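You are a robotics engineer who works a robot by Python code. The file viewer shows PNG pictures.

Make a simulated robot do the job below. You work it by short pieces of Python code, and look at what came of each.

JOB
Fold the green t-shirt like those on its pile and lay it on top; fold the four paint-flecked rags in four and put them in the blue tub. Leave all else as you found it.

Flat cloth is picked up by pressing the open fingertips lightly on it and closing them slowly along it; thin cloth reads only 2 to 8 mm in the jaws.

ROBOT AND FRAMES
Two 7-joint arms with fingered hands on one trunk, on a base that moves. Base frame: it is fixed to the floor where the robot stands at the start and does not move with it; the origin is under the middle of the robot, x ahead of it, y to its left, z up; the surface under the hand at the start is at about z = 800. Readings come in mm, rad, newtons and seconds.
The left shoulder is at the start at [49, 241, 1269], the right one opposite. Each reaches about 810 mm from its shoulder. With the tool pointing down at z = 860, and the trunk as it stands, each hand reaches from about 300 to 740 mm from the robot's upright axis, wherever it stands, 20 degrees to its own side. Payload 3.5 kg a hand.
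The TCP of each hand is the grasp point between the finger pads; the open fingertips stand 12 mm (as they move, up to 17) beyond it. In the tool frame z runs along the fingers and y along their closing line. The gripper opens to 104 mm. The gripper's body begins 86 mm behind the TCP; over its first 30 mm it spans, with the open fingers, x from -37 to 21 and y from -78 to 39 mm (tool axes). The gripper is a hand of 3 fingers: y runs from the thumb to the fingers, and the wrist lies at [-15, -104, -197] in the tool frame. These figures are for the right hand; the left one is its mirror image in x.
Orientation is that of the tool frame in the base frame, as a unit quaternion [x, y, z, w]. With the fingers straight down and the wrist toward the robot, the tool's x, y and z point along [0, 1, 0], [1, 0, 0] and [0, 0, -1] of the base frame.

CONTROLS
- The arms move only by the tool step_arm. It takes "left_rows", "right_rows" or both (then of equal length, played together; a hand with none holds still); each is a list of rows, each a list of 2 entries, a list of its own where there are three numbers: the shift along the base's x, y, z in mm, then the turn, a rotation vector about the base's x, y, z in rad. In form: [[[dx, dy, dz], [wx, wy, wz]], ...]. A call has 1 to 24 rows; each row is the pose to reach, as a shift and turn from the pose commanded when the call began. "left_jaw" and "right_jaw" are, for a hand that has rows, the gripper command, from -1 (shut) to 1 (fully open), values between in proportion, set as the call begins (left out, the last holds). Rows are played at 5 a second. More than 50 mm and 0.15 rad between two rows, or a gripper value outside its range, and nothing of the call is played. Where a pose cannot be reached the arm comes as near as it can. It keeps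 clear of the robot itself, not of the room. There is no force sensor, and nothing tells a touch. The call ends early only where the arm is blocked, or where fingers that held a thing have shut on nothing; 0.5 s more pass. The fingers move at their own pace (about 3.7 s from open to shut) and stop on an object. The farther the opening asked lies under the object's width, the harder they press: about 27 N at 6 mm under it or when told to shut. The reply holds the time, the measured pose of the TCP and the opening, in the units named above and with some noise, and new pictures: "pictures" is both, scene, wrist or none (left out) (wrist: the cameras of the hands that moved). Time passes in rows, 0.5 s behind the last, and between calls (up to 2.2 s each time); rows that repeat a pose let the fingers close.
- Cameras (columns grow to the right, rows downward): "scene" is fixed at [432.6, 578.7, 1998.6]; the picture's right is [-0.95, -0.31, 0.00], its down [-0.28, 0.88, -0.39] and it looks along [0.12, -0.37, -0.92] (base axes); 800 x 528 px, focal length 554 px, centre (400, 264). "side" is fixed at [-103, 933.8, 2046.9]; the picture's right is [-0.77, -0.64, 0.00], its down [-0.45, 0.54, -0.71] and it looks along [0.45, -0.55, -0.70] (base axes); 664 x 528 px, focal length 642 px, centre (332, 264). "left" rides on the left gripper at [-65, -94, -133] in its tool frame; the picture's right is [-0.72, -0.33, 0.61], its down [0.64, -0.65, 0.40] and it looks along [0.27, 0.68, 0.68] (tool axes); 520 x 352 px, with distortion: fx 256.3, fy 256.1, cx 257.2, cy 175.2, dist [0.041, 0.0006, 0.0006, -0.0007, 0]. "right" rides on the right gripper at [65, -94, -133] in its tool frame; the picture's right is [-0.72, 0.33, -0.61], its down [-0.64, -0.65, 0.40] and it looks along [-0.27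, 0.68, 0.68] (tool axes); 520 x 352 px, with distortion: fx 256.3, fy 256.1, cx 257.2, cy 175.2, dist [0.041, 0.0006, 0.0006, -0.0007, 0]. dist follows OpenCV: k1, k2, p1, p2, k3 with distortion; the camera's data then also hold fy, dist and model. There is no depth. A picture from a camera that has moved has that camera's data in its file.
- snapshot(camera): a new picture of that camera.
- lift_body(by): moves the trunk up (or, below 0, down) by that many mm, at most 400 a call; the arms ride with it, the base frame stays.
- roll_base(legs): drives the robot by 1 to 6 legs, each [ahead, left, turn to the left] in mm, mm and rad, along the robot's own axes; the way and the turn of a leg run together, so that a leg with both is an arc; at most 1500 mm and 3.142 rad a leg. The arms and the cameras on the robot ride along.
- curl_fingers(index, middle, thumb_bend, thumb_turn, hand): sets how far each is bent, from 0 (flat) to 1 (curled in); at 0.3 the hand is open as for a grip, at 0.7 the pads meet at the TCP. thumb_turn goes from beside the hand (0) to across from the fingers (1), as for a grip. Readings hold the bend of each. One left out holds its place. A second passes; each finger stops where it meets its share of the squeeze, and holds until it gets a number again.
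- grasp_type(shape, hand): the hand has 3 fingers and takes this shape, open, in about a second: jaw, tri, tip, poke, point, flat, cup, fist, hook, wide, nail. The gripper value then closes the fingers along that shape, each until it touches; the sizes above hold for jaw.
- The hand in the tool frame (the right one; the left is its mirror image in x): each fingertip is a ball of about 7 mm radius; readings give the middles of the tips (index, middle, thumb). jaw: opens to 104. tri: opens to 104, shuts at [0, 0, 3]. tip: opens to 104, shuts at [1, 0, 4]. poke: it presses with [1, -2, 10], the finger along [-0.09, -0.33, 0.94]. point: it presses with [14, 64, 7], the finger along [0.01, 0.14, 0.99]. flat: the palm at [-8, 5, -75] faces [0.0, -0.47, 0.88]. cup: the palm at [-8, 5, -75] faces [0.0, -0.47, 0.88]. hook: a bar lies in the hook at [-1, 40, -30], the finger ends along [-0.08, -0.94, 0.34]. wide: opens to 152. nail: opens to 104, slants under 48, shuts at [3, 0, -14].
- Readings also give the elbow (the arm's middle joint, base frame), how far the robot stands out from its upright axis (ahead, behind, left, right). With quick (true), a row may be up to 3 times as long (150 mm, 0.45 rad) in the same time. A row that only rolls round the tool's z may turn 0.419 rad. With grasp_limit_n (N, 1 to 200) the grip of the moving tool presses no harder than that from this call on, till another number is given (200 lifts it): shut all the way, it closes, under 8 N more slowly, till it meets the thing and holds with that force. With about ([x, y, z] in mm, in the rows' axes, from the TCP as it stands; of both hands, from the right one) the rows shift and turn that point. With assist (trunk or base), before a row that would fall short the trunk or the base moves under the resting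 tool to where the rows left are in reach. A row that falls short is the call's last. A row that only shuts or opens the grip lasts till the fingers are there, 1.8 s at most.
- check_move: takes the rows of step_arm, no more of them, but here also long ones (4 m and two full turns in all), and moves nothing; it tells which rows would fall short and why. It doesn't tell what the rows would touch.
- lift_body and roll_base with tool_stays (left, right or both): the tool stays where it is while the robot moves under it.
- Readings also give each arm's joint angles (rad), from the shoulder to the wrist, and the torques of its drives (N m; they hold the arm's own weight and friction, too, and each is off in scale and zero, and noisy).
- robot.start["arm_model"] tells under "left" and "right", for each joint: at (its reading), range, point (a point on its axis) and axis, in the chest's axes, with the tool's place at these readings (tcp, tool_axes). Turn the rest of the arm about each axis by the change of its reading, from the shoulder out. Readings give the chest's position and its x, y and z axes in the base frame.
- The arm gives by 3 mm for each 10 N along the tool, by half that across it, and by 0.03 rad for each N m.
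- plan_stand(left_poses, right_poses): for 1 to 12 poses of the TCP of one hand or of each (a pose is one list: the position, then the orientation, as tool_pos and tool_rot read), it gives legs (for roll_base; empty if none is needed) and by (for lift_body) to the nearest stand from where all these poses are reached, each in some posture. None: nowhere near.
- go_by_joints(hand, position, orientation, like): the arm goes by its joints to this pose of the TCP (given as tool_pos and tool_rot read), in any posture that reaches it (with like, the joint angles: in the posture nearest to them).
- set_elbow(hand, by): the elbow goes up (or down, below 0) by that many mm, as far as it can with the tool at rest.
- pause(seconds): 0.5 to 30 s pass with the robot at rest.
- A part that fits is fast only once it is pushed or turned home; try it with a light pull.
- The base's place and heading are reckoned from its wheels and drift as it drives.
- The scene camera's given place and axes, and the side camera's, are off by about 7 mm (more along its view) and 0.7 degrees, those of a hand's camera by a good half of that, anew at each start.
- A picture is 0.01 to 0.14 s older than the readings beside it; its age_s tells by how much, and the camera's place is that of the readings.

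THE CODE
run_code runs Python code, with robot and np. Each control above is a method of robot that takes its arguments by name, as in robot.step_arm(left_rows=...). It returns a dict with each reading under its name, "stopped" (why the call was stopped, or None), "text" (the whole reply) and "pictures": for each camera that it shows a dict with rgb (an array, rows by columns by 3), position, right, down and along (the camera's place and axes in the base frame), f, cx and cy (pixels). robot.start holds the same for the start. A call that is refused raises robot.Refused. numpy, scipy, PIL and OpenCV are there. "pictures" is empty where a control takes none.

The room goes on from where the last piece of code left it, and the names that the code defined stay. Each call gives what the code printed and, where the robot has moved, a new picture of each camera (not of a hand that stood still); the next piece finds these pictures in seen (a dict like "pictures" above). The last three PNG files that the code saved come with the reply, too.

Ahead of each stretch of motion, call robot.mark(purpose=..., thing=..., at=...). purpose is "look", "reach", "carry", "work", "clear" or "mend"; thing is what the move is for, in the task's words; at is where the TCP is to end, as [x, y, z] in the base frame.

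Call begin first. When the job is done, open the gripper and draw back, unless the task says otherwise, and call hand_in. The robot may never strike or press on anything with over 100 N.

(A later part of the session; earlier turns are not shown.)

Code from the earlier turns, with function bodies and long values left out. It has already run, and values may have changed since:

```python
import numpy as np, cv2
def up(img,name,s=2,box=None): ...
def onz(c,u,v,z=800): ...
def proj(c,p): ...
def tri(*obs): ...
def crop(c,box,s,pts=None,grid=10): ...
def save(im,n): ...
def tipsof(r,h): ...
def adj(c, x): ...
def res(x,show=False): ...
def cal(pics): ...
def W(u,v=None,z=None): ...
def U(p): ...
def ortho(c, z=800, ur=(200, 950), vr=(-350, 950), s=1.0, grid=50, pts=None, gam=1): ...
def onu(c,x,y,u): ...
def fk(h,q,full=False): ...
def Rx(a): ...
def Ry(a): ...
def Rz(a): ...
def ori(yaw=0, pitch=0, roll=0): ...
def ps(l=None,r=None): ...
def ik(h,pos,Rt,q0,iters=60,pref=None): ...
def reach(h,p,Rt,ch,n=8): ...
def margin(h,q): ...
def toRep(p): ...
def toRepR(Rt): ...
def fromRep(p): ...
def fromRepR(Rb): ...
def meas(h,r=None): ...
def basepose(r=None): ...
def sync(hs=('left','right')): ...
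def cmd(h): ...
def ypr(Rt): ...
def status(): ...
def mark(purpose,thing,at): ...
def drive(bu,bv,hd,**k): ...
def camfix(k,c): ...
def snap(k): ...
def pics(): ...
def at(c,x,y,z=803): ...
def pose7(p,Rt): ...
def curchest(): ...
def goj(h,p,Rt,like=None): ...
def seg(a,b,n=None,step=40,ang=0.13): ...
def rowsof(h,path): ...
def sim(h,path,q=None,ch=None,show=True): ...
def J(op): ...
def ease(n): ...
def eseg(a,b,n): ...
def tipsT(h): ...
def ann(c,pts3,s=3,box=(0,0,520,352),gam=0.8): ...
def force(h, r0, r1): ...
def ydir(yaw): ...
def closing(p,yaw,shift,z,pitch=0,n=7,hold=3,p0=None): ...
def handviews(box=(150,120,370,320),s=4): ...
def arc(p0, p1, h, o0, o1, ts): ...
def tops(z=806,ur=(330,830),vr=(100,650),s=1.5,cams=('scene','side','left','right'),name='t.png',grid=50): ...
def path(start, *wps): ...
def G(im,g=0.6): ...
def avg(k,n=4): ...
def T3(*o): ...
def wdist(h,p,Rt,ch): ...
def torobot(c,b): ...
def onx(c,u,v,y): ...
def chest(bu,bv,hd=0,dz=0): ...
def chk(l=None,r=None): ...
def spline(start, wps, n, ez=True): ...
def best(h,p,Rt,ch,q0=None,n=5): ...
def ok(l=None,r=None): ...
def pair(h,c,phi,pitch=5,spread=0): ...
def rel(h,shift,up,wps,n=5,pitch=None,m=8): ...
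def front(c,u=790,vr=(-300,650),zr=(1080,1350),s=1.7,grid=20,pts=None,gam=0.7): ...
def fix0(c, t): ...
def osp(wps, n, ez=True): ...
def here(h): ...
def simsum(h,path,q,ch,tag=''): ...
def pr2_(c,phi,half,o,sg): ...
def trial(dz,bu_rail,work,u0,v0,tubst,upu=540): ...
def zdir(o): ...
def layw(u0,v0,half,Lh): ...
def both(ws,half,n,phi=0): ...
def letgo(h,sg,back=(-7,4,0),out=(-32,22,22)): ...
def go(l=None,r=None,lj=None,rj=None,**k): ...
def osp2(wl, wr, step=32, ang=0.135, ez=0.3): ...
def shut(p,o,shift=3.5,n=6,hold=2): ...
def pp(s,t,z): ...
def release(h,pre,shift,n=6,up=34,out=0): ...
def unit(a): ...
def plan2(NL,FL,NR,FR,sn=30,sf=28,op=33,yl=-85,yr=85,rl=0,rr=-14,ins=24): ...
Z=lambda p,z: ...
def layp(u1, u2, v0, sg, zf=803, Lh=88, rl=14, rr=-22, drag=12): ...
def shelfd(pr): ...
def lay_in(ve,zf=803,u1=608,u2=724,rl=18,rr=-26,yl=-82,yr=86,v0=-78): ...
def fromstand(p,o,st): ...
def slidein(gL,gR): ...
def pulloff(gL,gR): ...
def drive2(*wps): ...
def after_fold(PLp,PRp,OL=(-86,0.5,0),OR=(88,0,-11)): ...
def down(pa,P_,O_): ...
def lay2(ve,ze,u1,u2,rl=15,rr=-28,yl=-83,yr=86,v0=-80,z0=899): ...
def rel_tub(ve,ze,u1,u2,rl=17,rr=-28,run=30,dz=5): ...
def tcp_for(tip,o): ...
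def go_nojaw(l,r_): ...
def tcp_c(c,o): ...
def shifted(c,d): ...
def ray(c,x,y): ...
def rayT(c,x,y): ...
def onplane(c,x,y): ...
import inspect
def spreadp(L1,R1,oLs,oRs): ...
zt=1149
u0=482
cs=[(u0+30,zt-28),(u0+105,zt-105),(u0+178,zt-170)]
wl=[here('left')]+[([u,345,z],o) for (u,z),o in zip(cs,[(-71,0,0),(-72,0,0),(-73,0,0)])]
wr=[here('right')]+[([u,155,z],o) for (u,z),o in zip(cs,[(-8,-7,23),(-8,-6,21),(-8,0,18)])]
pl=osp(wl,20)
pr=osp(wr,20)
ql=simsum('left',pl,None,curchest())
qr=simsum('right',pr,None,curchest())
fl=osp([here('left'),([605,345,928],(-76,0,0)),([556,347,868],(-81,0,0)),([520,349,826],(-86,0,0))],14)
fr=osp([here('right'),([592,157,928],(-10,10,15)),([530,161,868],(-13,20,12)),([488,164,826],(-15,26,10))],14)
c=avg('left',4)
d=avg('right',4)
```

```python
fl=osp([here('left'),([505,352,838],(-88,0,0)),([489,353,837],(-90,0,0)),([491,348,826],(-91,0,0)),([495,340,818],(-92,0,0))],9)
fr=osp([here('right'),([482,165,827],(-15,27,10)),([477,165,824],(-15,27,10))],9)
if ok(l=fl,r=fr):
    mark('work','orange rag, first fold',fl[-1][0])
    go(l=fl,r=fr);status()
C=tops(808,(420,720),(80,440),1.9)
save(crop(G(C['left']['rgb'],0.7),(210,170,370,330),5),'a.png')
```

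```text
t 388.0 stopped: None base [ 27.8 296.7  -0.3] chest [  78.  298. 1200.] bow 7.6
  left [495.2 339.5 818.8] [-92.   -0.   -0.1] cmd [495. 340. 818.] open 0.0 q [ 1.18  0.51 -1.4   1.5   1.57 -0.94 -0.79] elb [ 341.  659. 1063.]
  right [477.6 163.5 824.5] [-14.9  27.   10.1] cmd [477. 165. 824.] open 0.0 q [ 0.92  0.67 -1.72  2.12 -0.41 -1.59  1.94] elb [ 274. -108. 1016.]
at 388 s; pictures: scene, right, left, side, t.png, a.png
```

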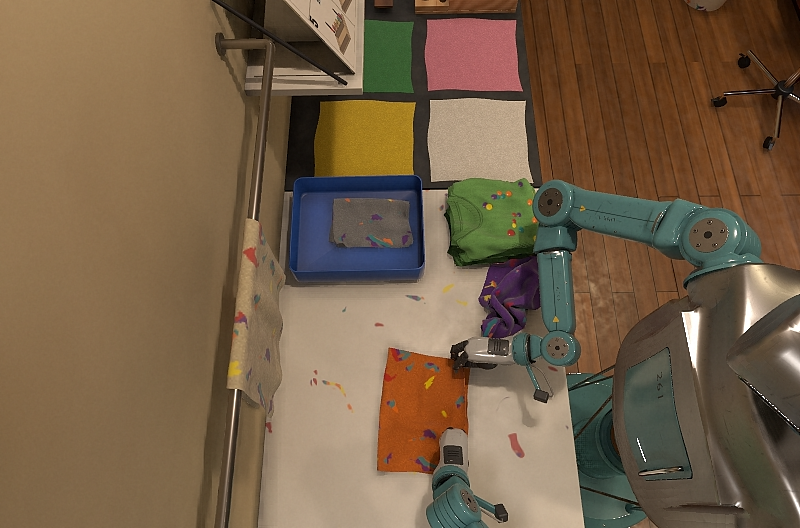

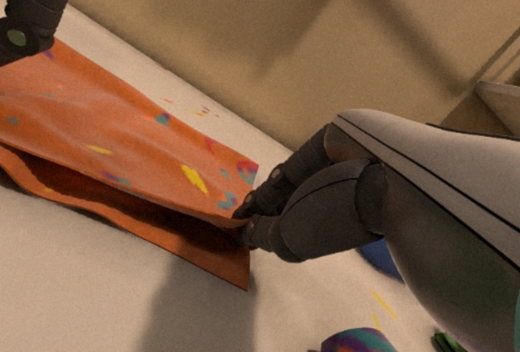

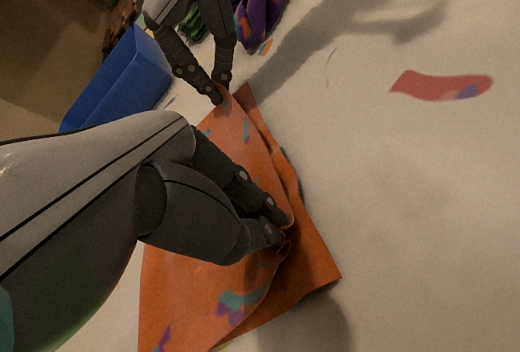

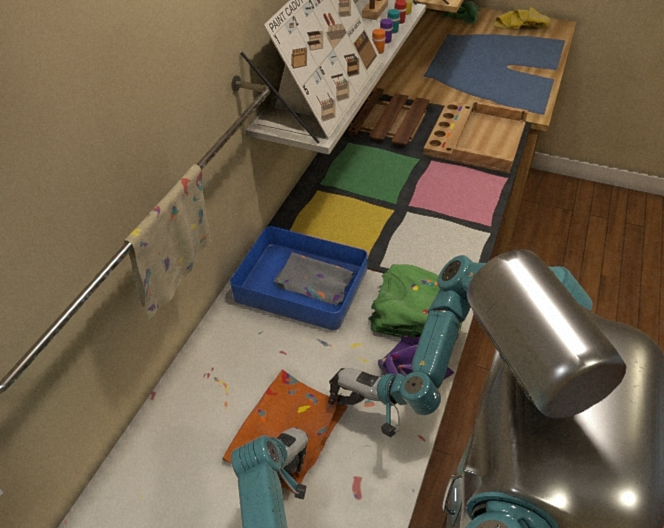

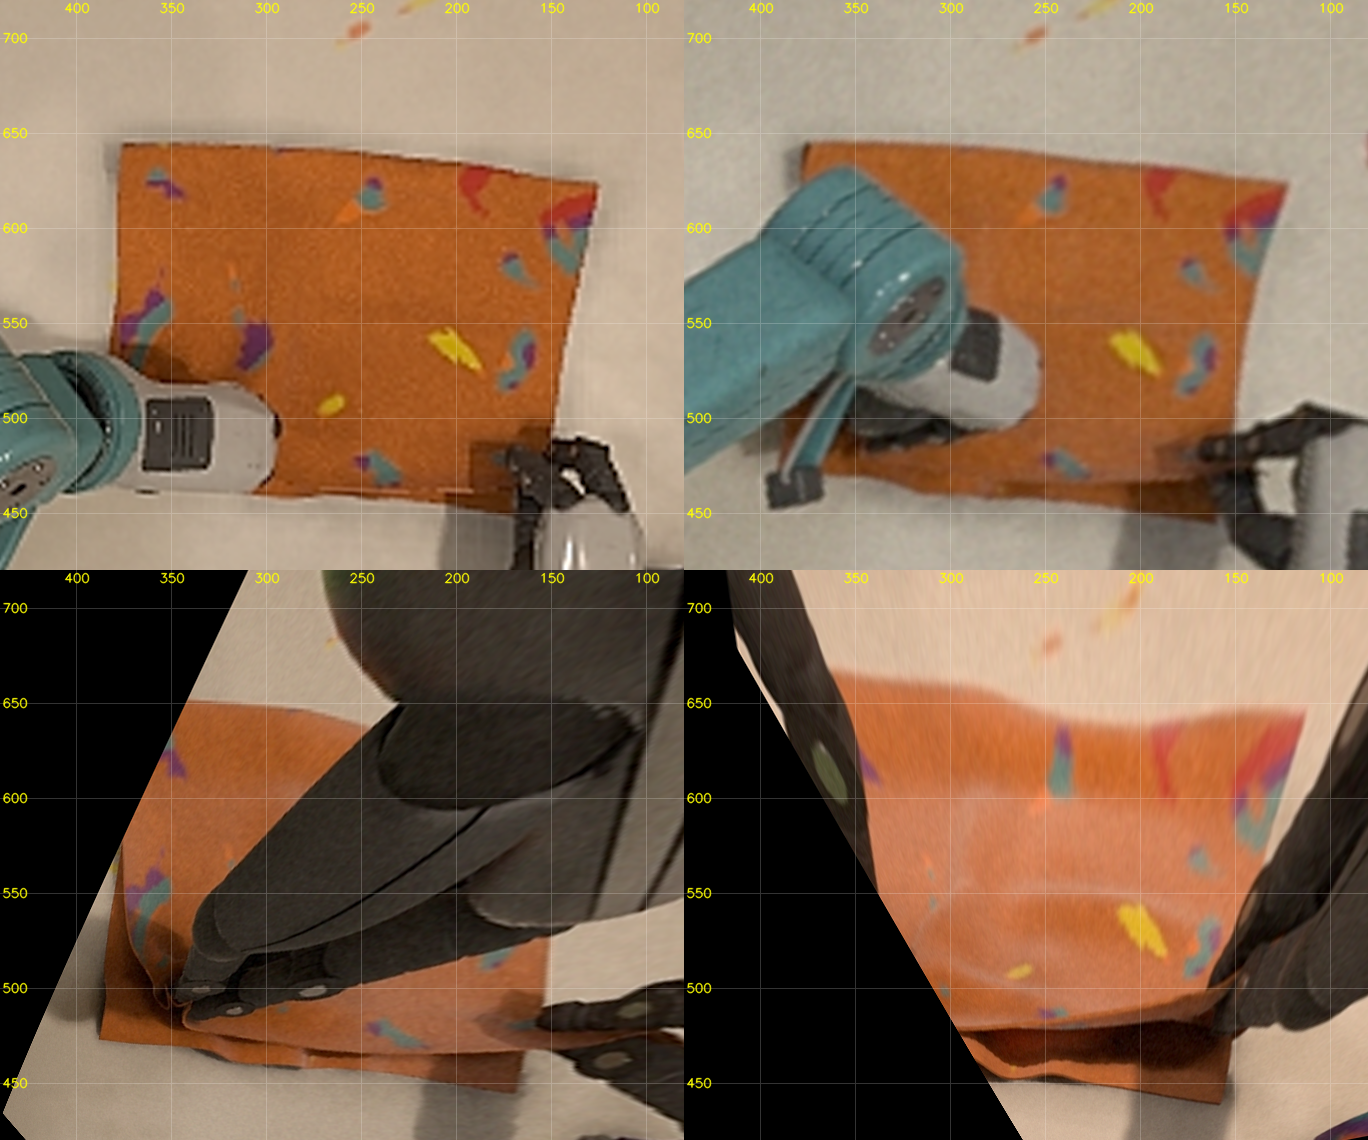

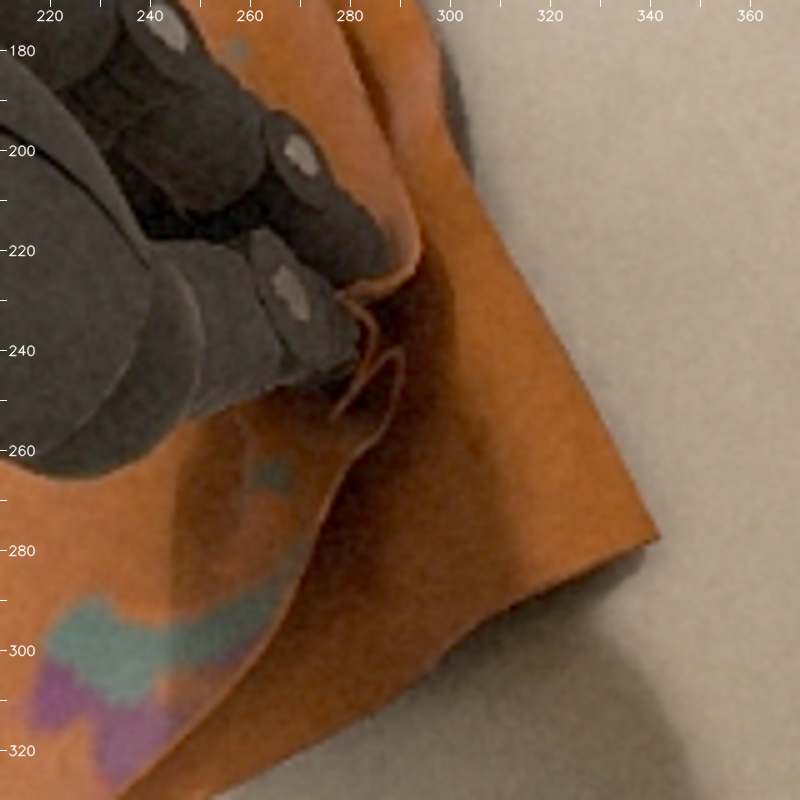

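```python
pL,oL=here('left');pR,oR=here('right')
al=path(cmd('left'),(pL+[-1,24,0],ori(*oL),6),(pL+[-1,26,10],ori(*oL),1))
ar=path(cmd('right'),(pR+[-4,0,0],ori(*oR),3),(pR+[-18,-3,2],ori(*oR),2),(pR+[-32,-6,10],ori(*oR),2))
PL=np.array([493,266,811.]);PR=np.array([606,255,811.]);OL=(-92,0.5,0);OR=(82,0,-11)
bl,br=osp2([(pL+[-1,26,10],oL),(pL+[-1,24,36],oL),([493,335,872],OL),([493,295,874],OL),(Z(PL,864),OL)],
           [(pR+[-32,-6,10],oR),(pR+[-30,-6,42],(-8,22,9)),([510,165,888],(25,10,2)),([590,205,884],(62,2,-7)),(Z(PR,864),OR)],ez=0.1)
q=simsum('right',ar+br,None,curchest());print(len(bl))
if ok(l=al+bl,r=ar+br):
    mark('clear','orange rag, first fold done',ar[-1][0])
    go(l=al,r=ar,lj=34,rj=20)
    mark('reach','orange rag, middle line for second fold',Z(PR,864))
    go(l=bl,r=br,lj=62,rj=62);status()
C=tops(806,(420,720),(80,440),1.9)
```

```text
right err 0 margin 0.13 at 8 / 20 [ 1.06  0.85 -1.68  2.38 -0.15 -1.46  1.76] end [ 1.59  0.38 -1.86  1.27  1.88 -0.6  -0.81] elbow zmin [ 267. -111. 1013.]
13
t 393.2 stopped: None base [ 27.8 296.7  -0.3] chest [  77.  298. 1201.] bow 7.5
  left [493.2 265.1 864.5] [-92.    0.5   0.1] cmd [493. 266. 864.] open 60.5 q [ 1.28  0.34 -1.43  1.48  1.52 -0.96 -0.59] elb [ 368.  610. 1082.]
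  right [606.4 253.6 863.6] [ 82.1   0.1 -10.7] cmd [606. 255. 864.] open 61.0 q [ 1.55  0.39 -1.81  1.26  1.85 -0.63 -0.81] elb [ 381.  -34. 1149.]
at 393 s; pictures: scene, right, left, side, t.png
```

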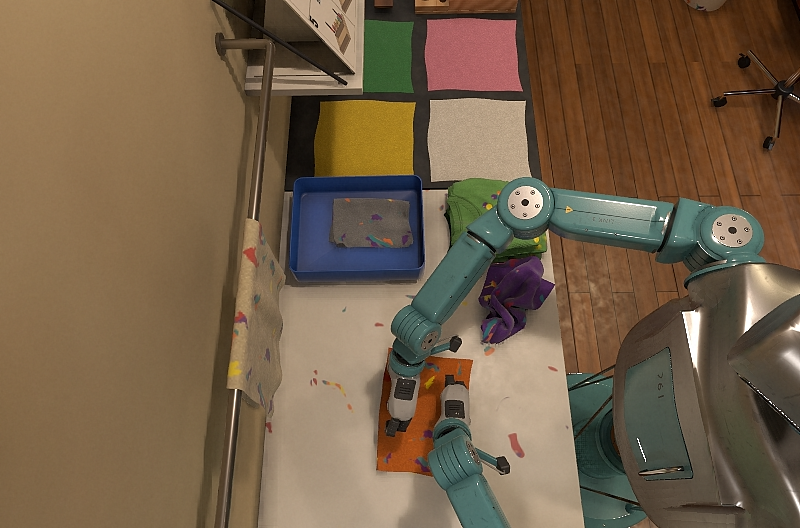

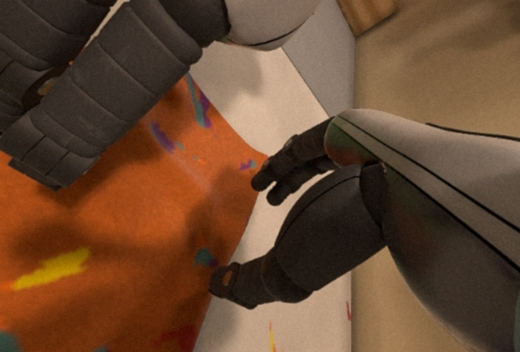

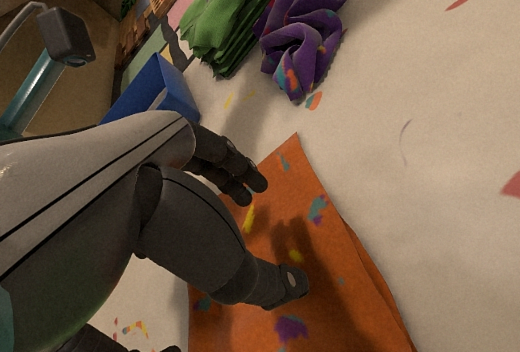

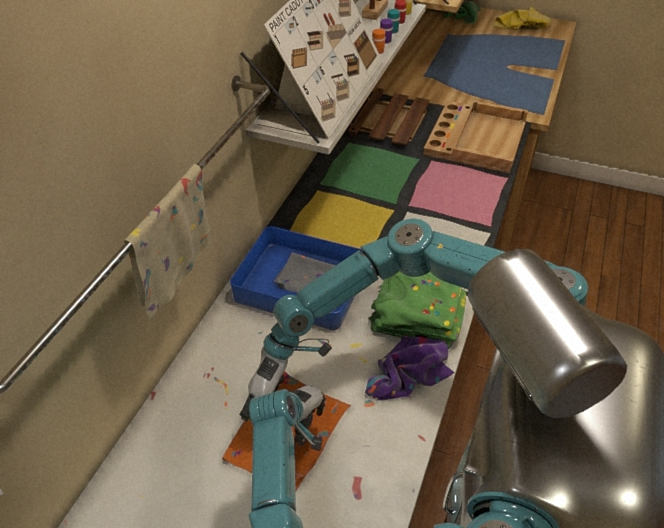

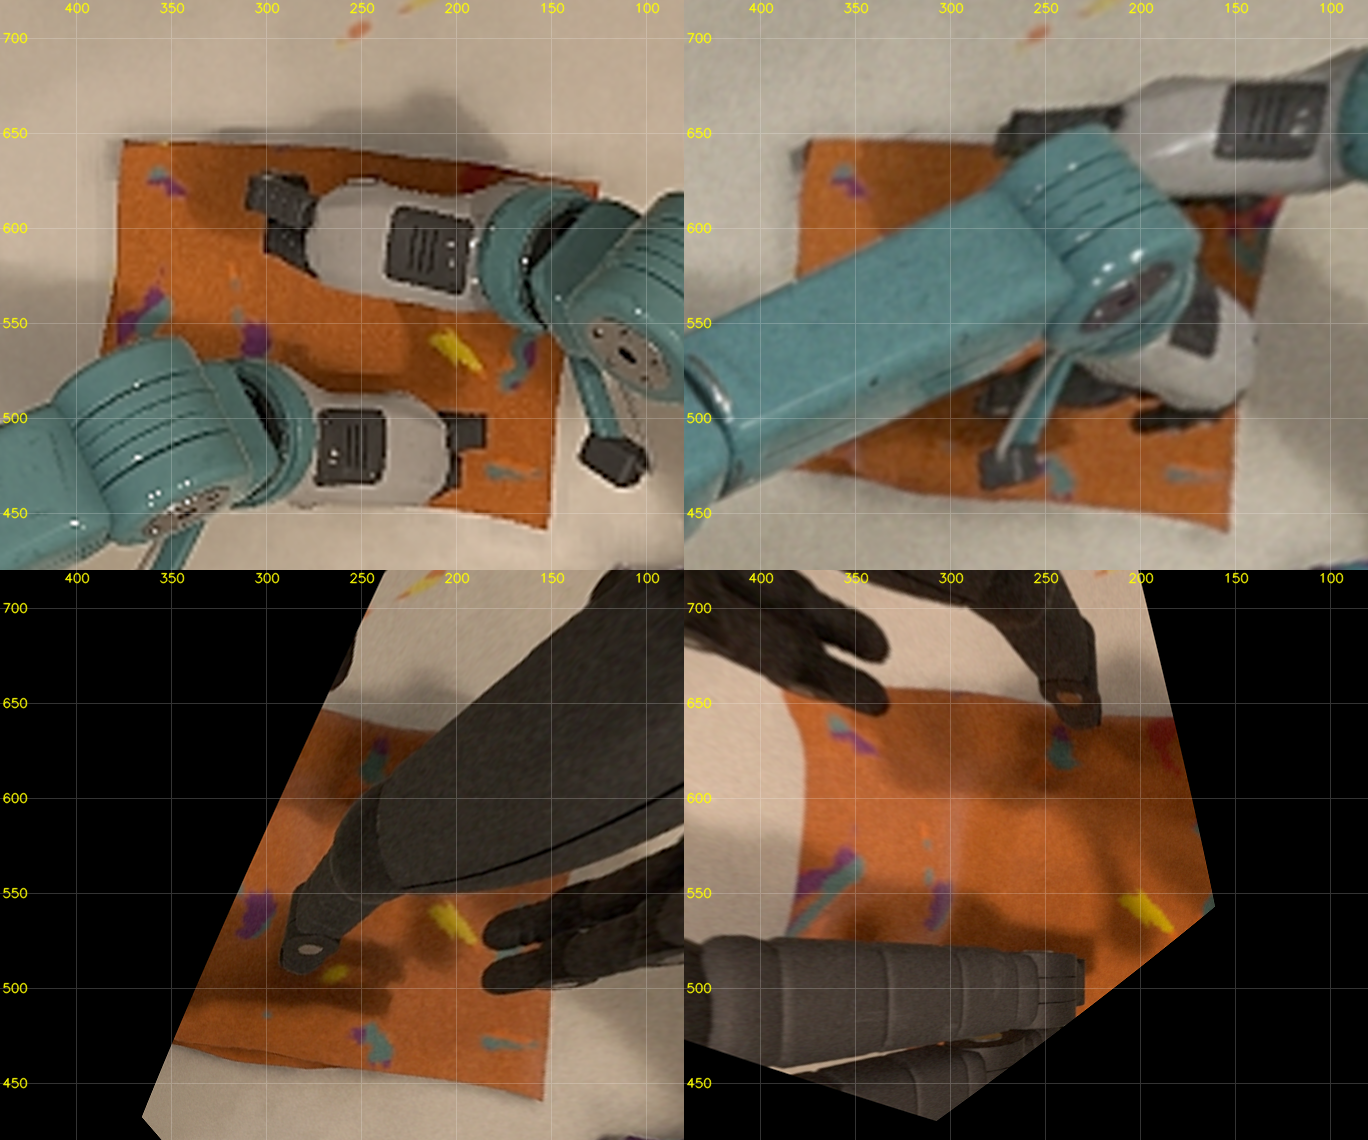

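```python
PL=np.array([490,268,811.]);PR=np.array([605,254,811.]);OL=(-94,0.5,0);OR=(83,0,-11)
dl=down([cmd('left')],PL,OL)[1:];dr=down([cmd('right')],PR,OR)[1:]
if ok(l=dl,r=dr):
    mark('reach','orange rag, middle line for second fold',PR)
    go(l=dl,r=dr)
    print(tipsT('left').round(1),tipsT('right').round(1))
    go(l=[dl[-1]]*13,r=[dr[-1]]*13,lj=0,rj=0);status()
C=tops(806,(420,720),(80,440),1.9)
```

```text
[[481.6 228.8 809.1]
 [499.5 227.5 809.2]
 [493.  305.4 809.1]] [[605.2 291.9 807.7]
 [621.8 287.8 811.3]
 [602.  214.7 809.9]]
t 400.3 stopped: None base [ 27.8 296.7  -0.3] chest [  77.  298. 1201.] bow 7.5
  left [490.6 266.7 813.6] [-94.    0.6   0.2] cmd [490. 268. 811.] open 0.0 q [ 1.19  0.3  -1.44  1.37  1.52 -0.92 -0.74] elb [ 359.  601. 1056.]
  right [605.5 253.9 813.9] [ 83.    0.1 -11. ] cmd [605. 254. 811.] open 0.0 q [ 1.44  0.35 -1.8   1.14  1.88 -0.59 -0.94] elb [ 378.  -20. 1117.]
at 400 s; pictures: scene, right, left, side, t.png
```

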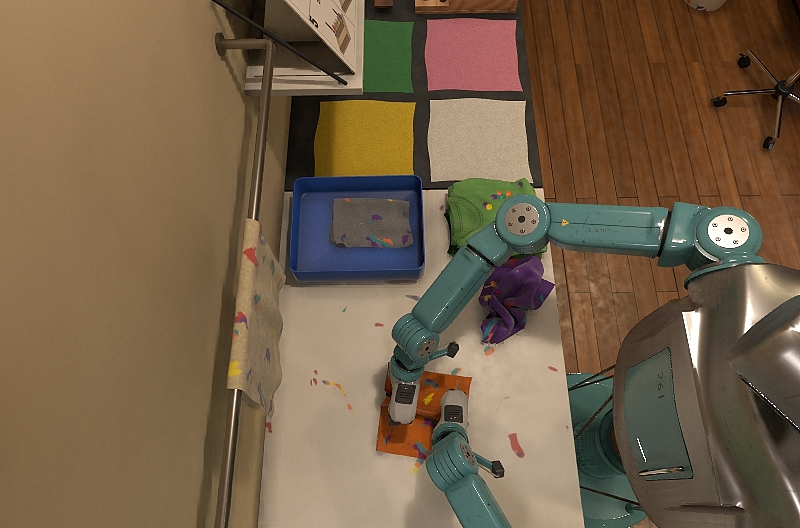

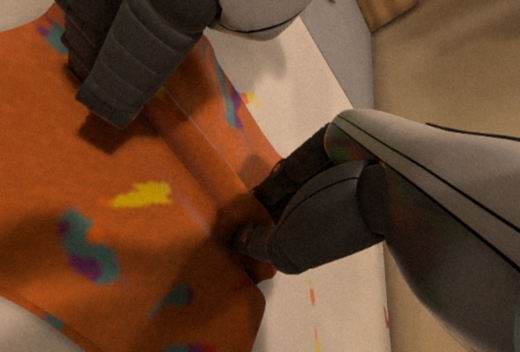

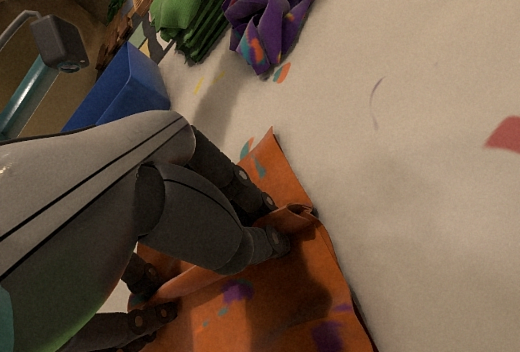

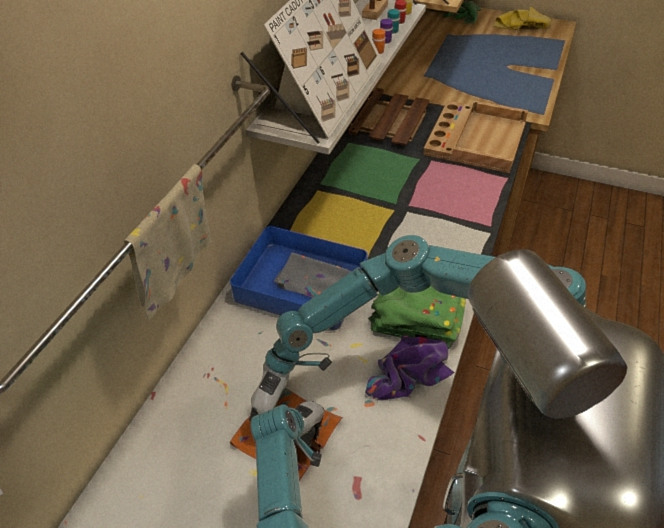

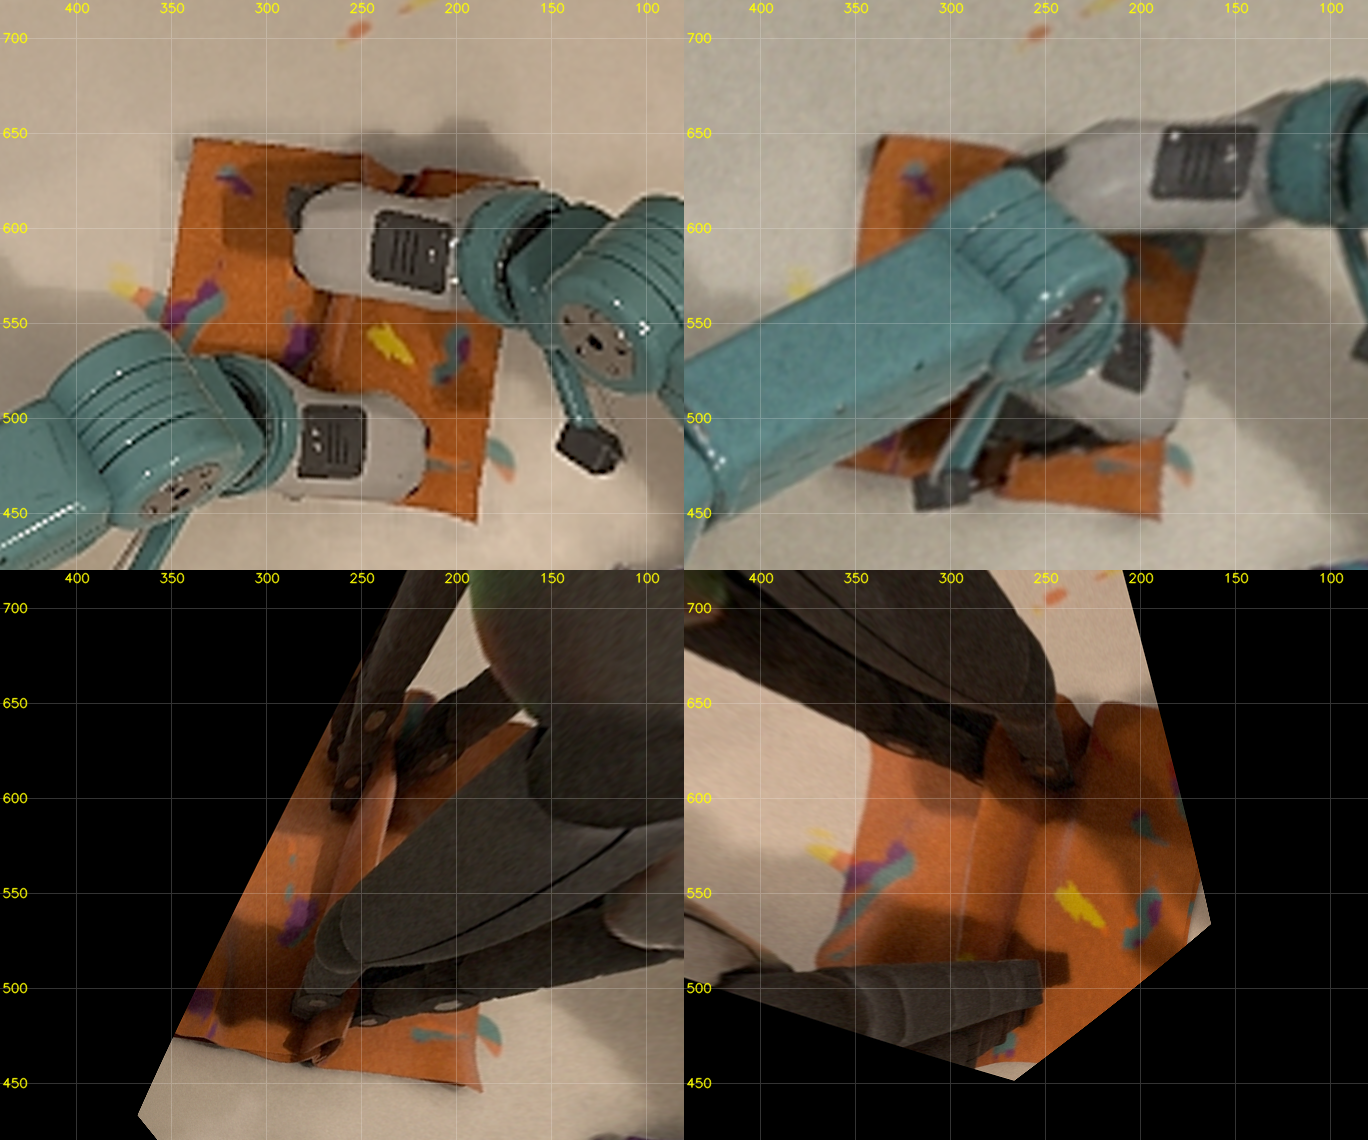

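```python
ul=eseg(cmd('left'),(Z(PL,935),ori(*OL)),9);ur=eseg(cmd('right'),(Z(PR,935),ori(*OR)),9)
if ok(l=ul,r=ur):
    mark('work','orange rag, second fold',Z(PR,935))
    go(l=ul,r=ur);status()
C={k:avg(k,2) for k in ('scene','side','left','right')}
save(np.hstack([cv2.resize(G(C[k]['rgb'],0.7),None,fx=1.6,fy=1.6,interpolation=cv2.INTER_CUBIC) for k in ('left','right')]),'a.png')
save(np.hstack([crop(G(C['scene']['rgb'],0.8),(360,340,520,480),4),crop(G(C['side']['rgb'],0.8),(210,350,370,490),4)]),'b.png')
```

```text
t 402.6 stopped: None base [ 27.8 296.7  -0.3] chest [  77.  298. 1201.] bow 7.6
  left [491.  266.8 936.1] [-94.    0.5   0.1] cmd [490. 268. 935.] open 0.0 q [ 1.39  0.36 -1.36  1.57  1.6  -1.09 -0.54] elb [ 379.  616. 1114.]
  right [605.5 253.2 935. ] [ 83.   -0.1 -10.8] cmd [605. 254. 935.] open 0.0 q [ 1.7   0.43 -1.8   1.35  1.9  -0.72 -0.75] elb [ 381.  -45. 1192.]
at 403 s; pictures: scene, right, left, side, a.png, b.png
```

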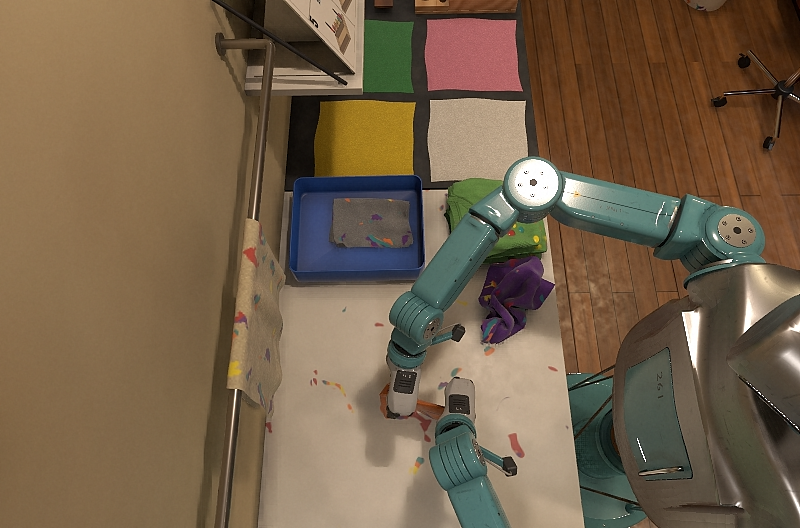

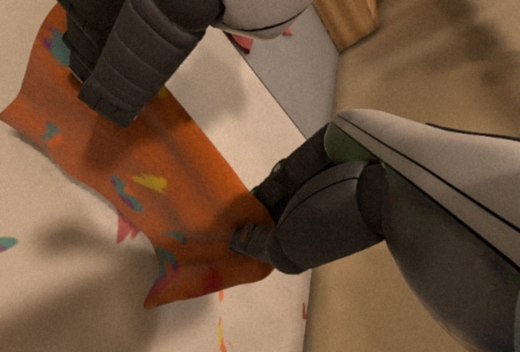

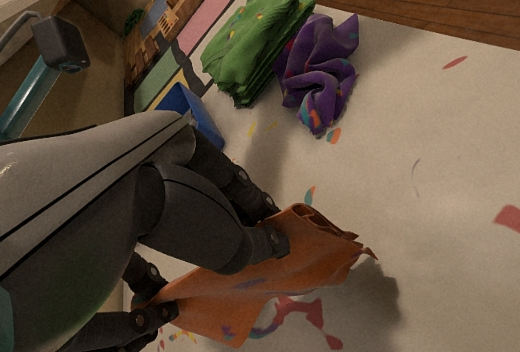

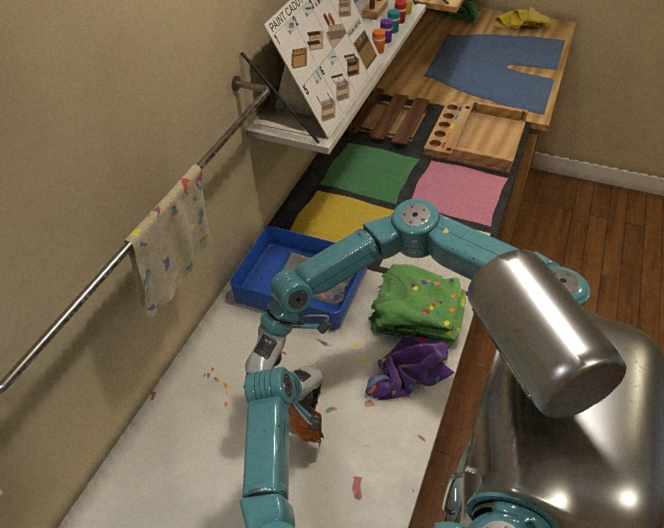

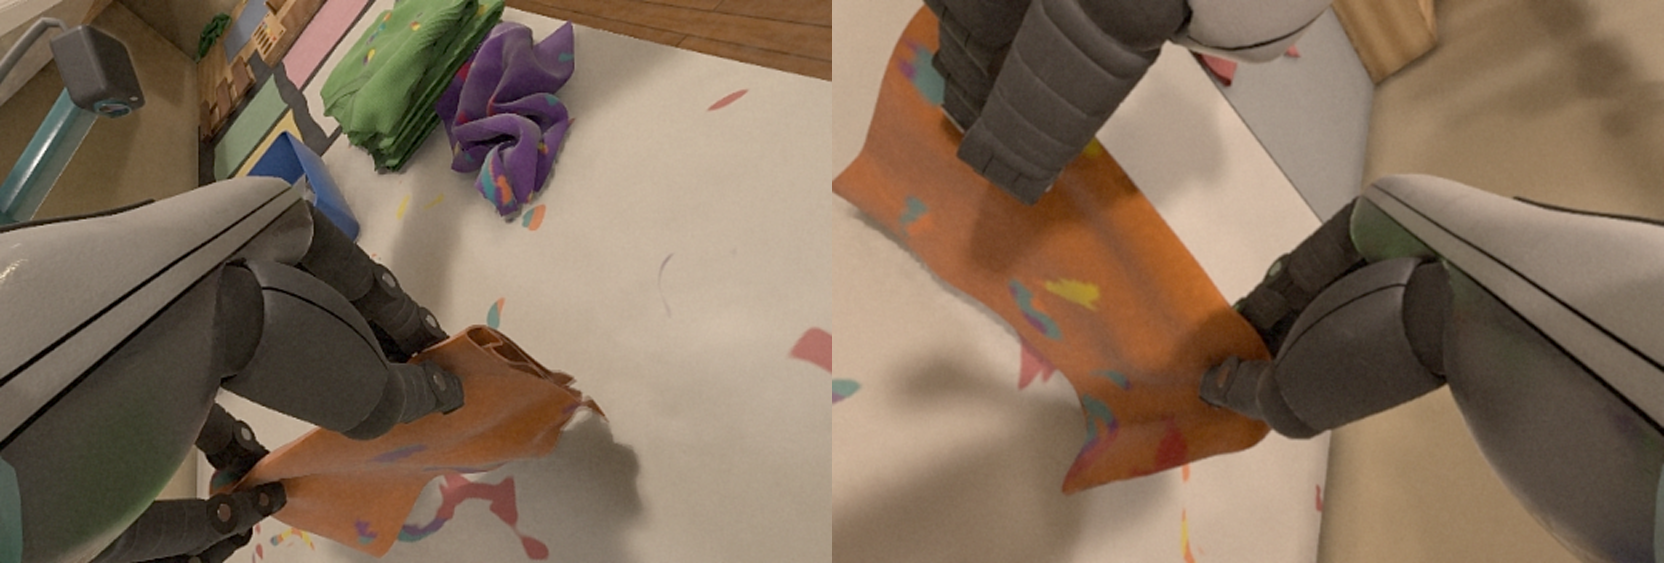

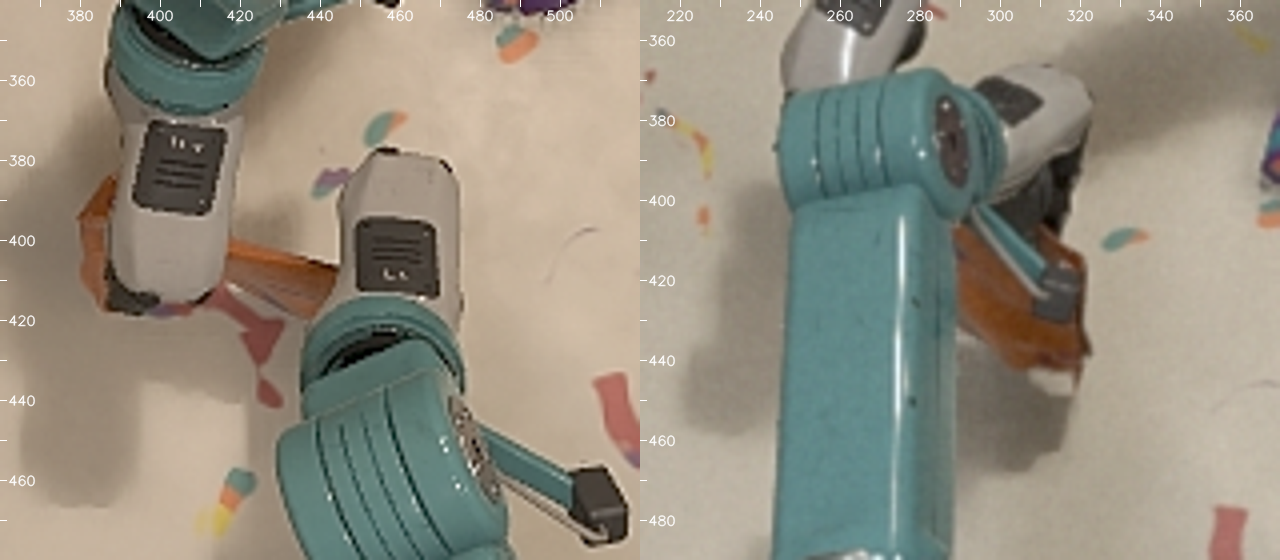

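```python
print(T3((C['left'],378,260),(C['side'],320,446)),T3((C['left'],365,248),(C['side'],322.5,438)),T3((C['left'],240,346),(C['scene'],387,418)),T3((C['right'],145,307),(C['scene'],388,384)))
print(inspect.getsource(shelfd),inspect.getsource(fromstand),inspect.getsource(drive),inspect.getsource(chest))
STAND=(50,-62,0);ve,ze,u1=-143,838,625;u2=u1+115
wl,wr=lay2(ve,ze,u1,u2,rl=17,v0=-74)
a=fromstand(*wl[0],STAND);b=fromstand(*wr[0],STAND);print(a,b)
```

```text
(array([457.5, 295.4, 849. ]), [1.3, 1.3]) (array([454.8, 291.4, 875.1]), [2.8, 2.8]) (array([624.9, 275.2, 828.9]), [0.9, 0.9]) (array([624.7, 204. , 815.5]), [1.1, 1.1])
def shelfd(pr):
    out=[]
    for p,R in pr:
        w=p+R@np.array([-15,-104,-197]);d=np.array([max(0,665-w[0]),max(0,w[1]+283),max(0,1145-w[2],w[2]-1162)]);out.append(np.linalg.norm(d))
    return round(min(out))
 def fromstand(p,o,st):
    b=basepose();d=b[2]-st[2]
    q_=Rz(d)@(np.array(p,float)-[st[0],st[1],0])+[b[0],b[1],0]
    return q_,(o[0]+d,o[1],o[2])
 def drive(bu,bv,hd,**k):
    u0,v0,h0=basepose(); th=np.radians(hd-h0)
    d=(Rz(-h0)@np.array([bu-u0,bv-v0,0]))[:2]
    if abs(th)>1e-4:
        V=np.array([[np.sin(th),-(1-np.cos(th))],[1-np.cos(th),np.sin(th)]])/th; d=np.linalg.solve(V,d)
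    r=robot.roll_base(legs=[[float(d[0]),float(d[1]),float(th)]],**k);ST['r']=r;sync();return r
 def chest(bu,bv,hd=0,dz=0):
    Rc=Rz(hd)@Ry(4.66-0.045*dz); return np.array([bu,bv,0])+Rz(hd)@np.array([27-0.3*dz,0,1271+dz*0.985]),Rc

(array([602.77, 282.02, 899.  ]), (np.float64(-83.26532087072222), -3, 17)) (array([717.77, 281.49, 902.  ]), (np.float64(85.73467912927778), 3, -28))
at 403 s; pictures: none, as the robot has not moved
```

```python
pl,pr=osp2([here('left'),a],[here('right'),b],step=22)
print(len(pl),[round(np.linalg.norm(x[0]-y[0])) for x,y in zip(pl,pr)])
ll,lr=osp(wl,9),osp(wr,9)
ql=simsum('left',pl,None,curchest());qr=simsum('right',pr,None,curchest())
simsum('left',ll,ql,chest(50,-62,0,-70));simsum('right',lr,qr,chest(50,-62,0,-70));print(shelfd(lr),shelfd([(p+[0,-35,60],R) for p,R in lr]))
if ok(l=pl,r=pr):
    mark('carry','orange rag to the blue tub',wr[-1][0])
    go(l=pl,r=pr)
    r=drive(*STAND);status()
C=tops(820,(500,880),(-300,80),1.6)
```

```text
6 [116, 115, 115, 115, 115, 115]
 left err 0 margin 0.69 at 5 / 6 [ 1.4   0.29 -1.43  1.33  1.29 -0.89 -0.53] end [ 1.4   0.29 -1.43  1.33  1.29 -0.89 -0.53] elbow zmin [ 383.  595. 1112.]
 right err 0 margin 0.55 at 5 / 6 [ 1.5   0.15 -1.62  0.76  1.94 -0.61 -1.3 ] end [ 1.5   0.15 -1.62  0.76  1.94 -0.61 -1.3 ] elbow zmin [ 392.   39. 1136.]
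 left err 0 margin 0.36 at 8 / 9 [ 1.35 -0.04 -1.51  0.93  1.24 -0.86 -0.58] end [ 1.35 -0.04 -1.51  0.93  1.24 -0.86 -0.58] elbow zmin [ 400.  138. 1096.]
 right err 0 margin 0.55 at 0 / 9 [ 1.48  0.15 -1.6   0.74  1.95 -0.62 -1.34] end [ 1.3   0.23 -1.38  0.62  2.11 -0.67 -1.75] elbow zmin [ 395. -345. 1086.]
120 53
t 407.6 stopped: None base [ 48.5 -62.1  -0.2] chest [ 101.  -63. 1200.] bow 7.6
  left [626.5 -80.  899.1] [-83.6  -3.1  16.9] cmd [626.5 -80.  899.1] open 0.0 q [ 1.4   0.28 -1.44  1.33  1.31 -0.89 -0.54] elb [ 407.  233. 1113.]
  right [740.7 -80.6 901.5] [ 85.6   3.1 -27.8] cmd [740.7 -80.6 901.5] open 0.0 q [ 1.49  0.15 -1.59  0.76  1.9  -0.63 -1.29] elb [ 415. -323. 1133.]
at 408 s; pictures: scene, right, left, side, t.png
```

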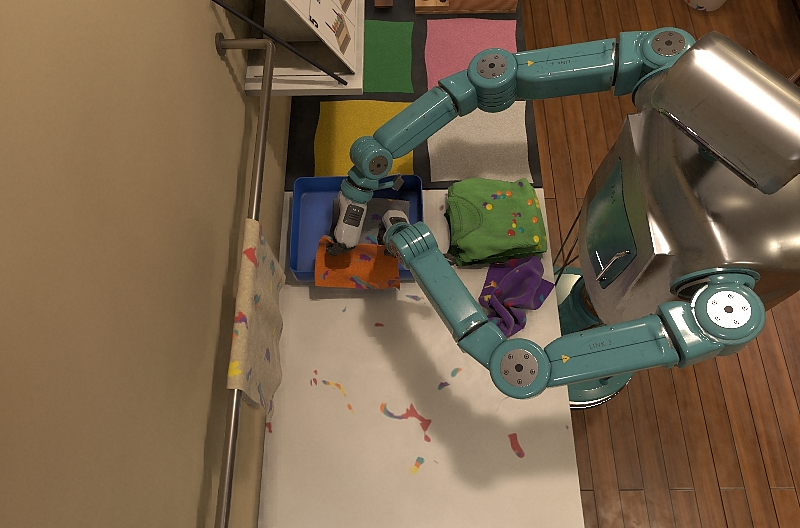

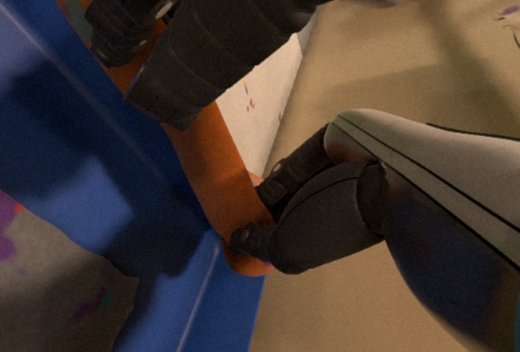

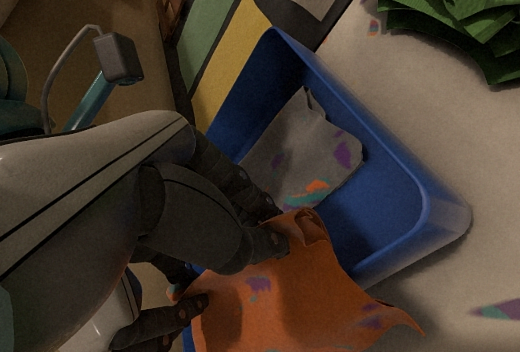

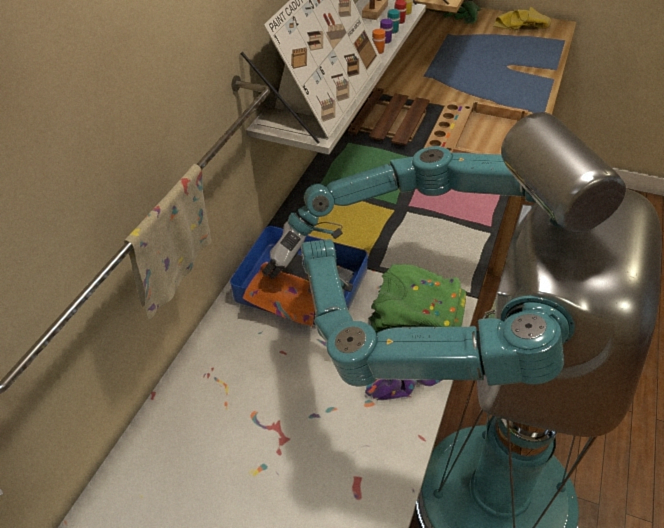

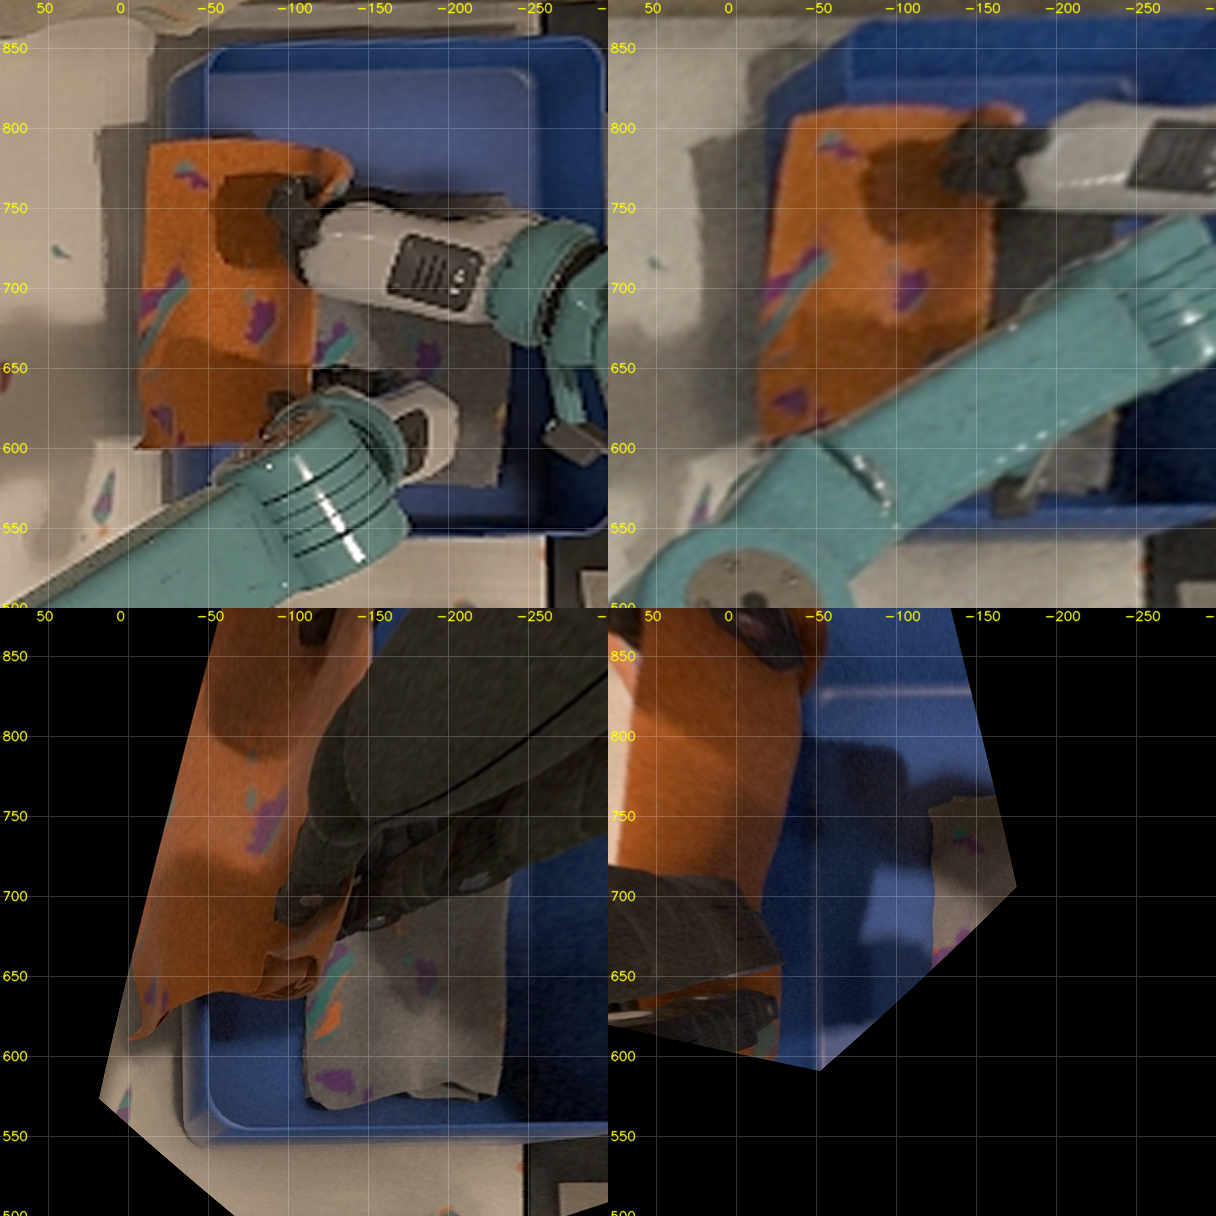

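```python
ve=-149
wl,wr=lay2(ve,ze,u1,u2,rl=17,v0=-80)
ll=osp([here('left')]+wl[1:],9);lr=osp([here('right')]+wr[1:],9)
print(shelfd(lr))
if ok(l=ll,r=lr):
    mark('carry','orange rag into the blue tub',wr[-1][0])
    go(l=ll,r=lr);status()
C=tops(815,(500,880),(-300,80),1.6)
```

```text
115
t 410.7 stopped: None base [ 48.5 -62.6  -0.2] chest [ 101.  -63. 1200.] bow 7.6
  left [ 625.  -149.4  838.1] [-83.   -8.8  17. ] cmd [ 625. -149.  838.] open 0.0 q [ 1.34 -0.04 -1.5   0.94  1.22 -0.87 -0.56] elb [ 402.  135. 1094.]
  right [ 739.5 -149.1  841. ] [ 86.2   8.9 -27.7] cmd [ 740. -149.  841.] open 0.0 q [ 1.28  0.25 -1.33  0.65  2.05 -0.69 -1.73] elb [ 395. -352. 1082.]
at 411 s; pictures: scene, right, left, side, t.png
```

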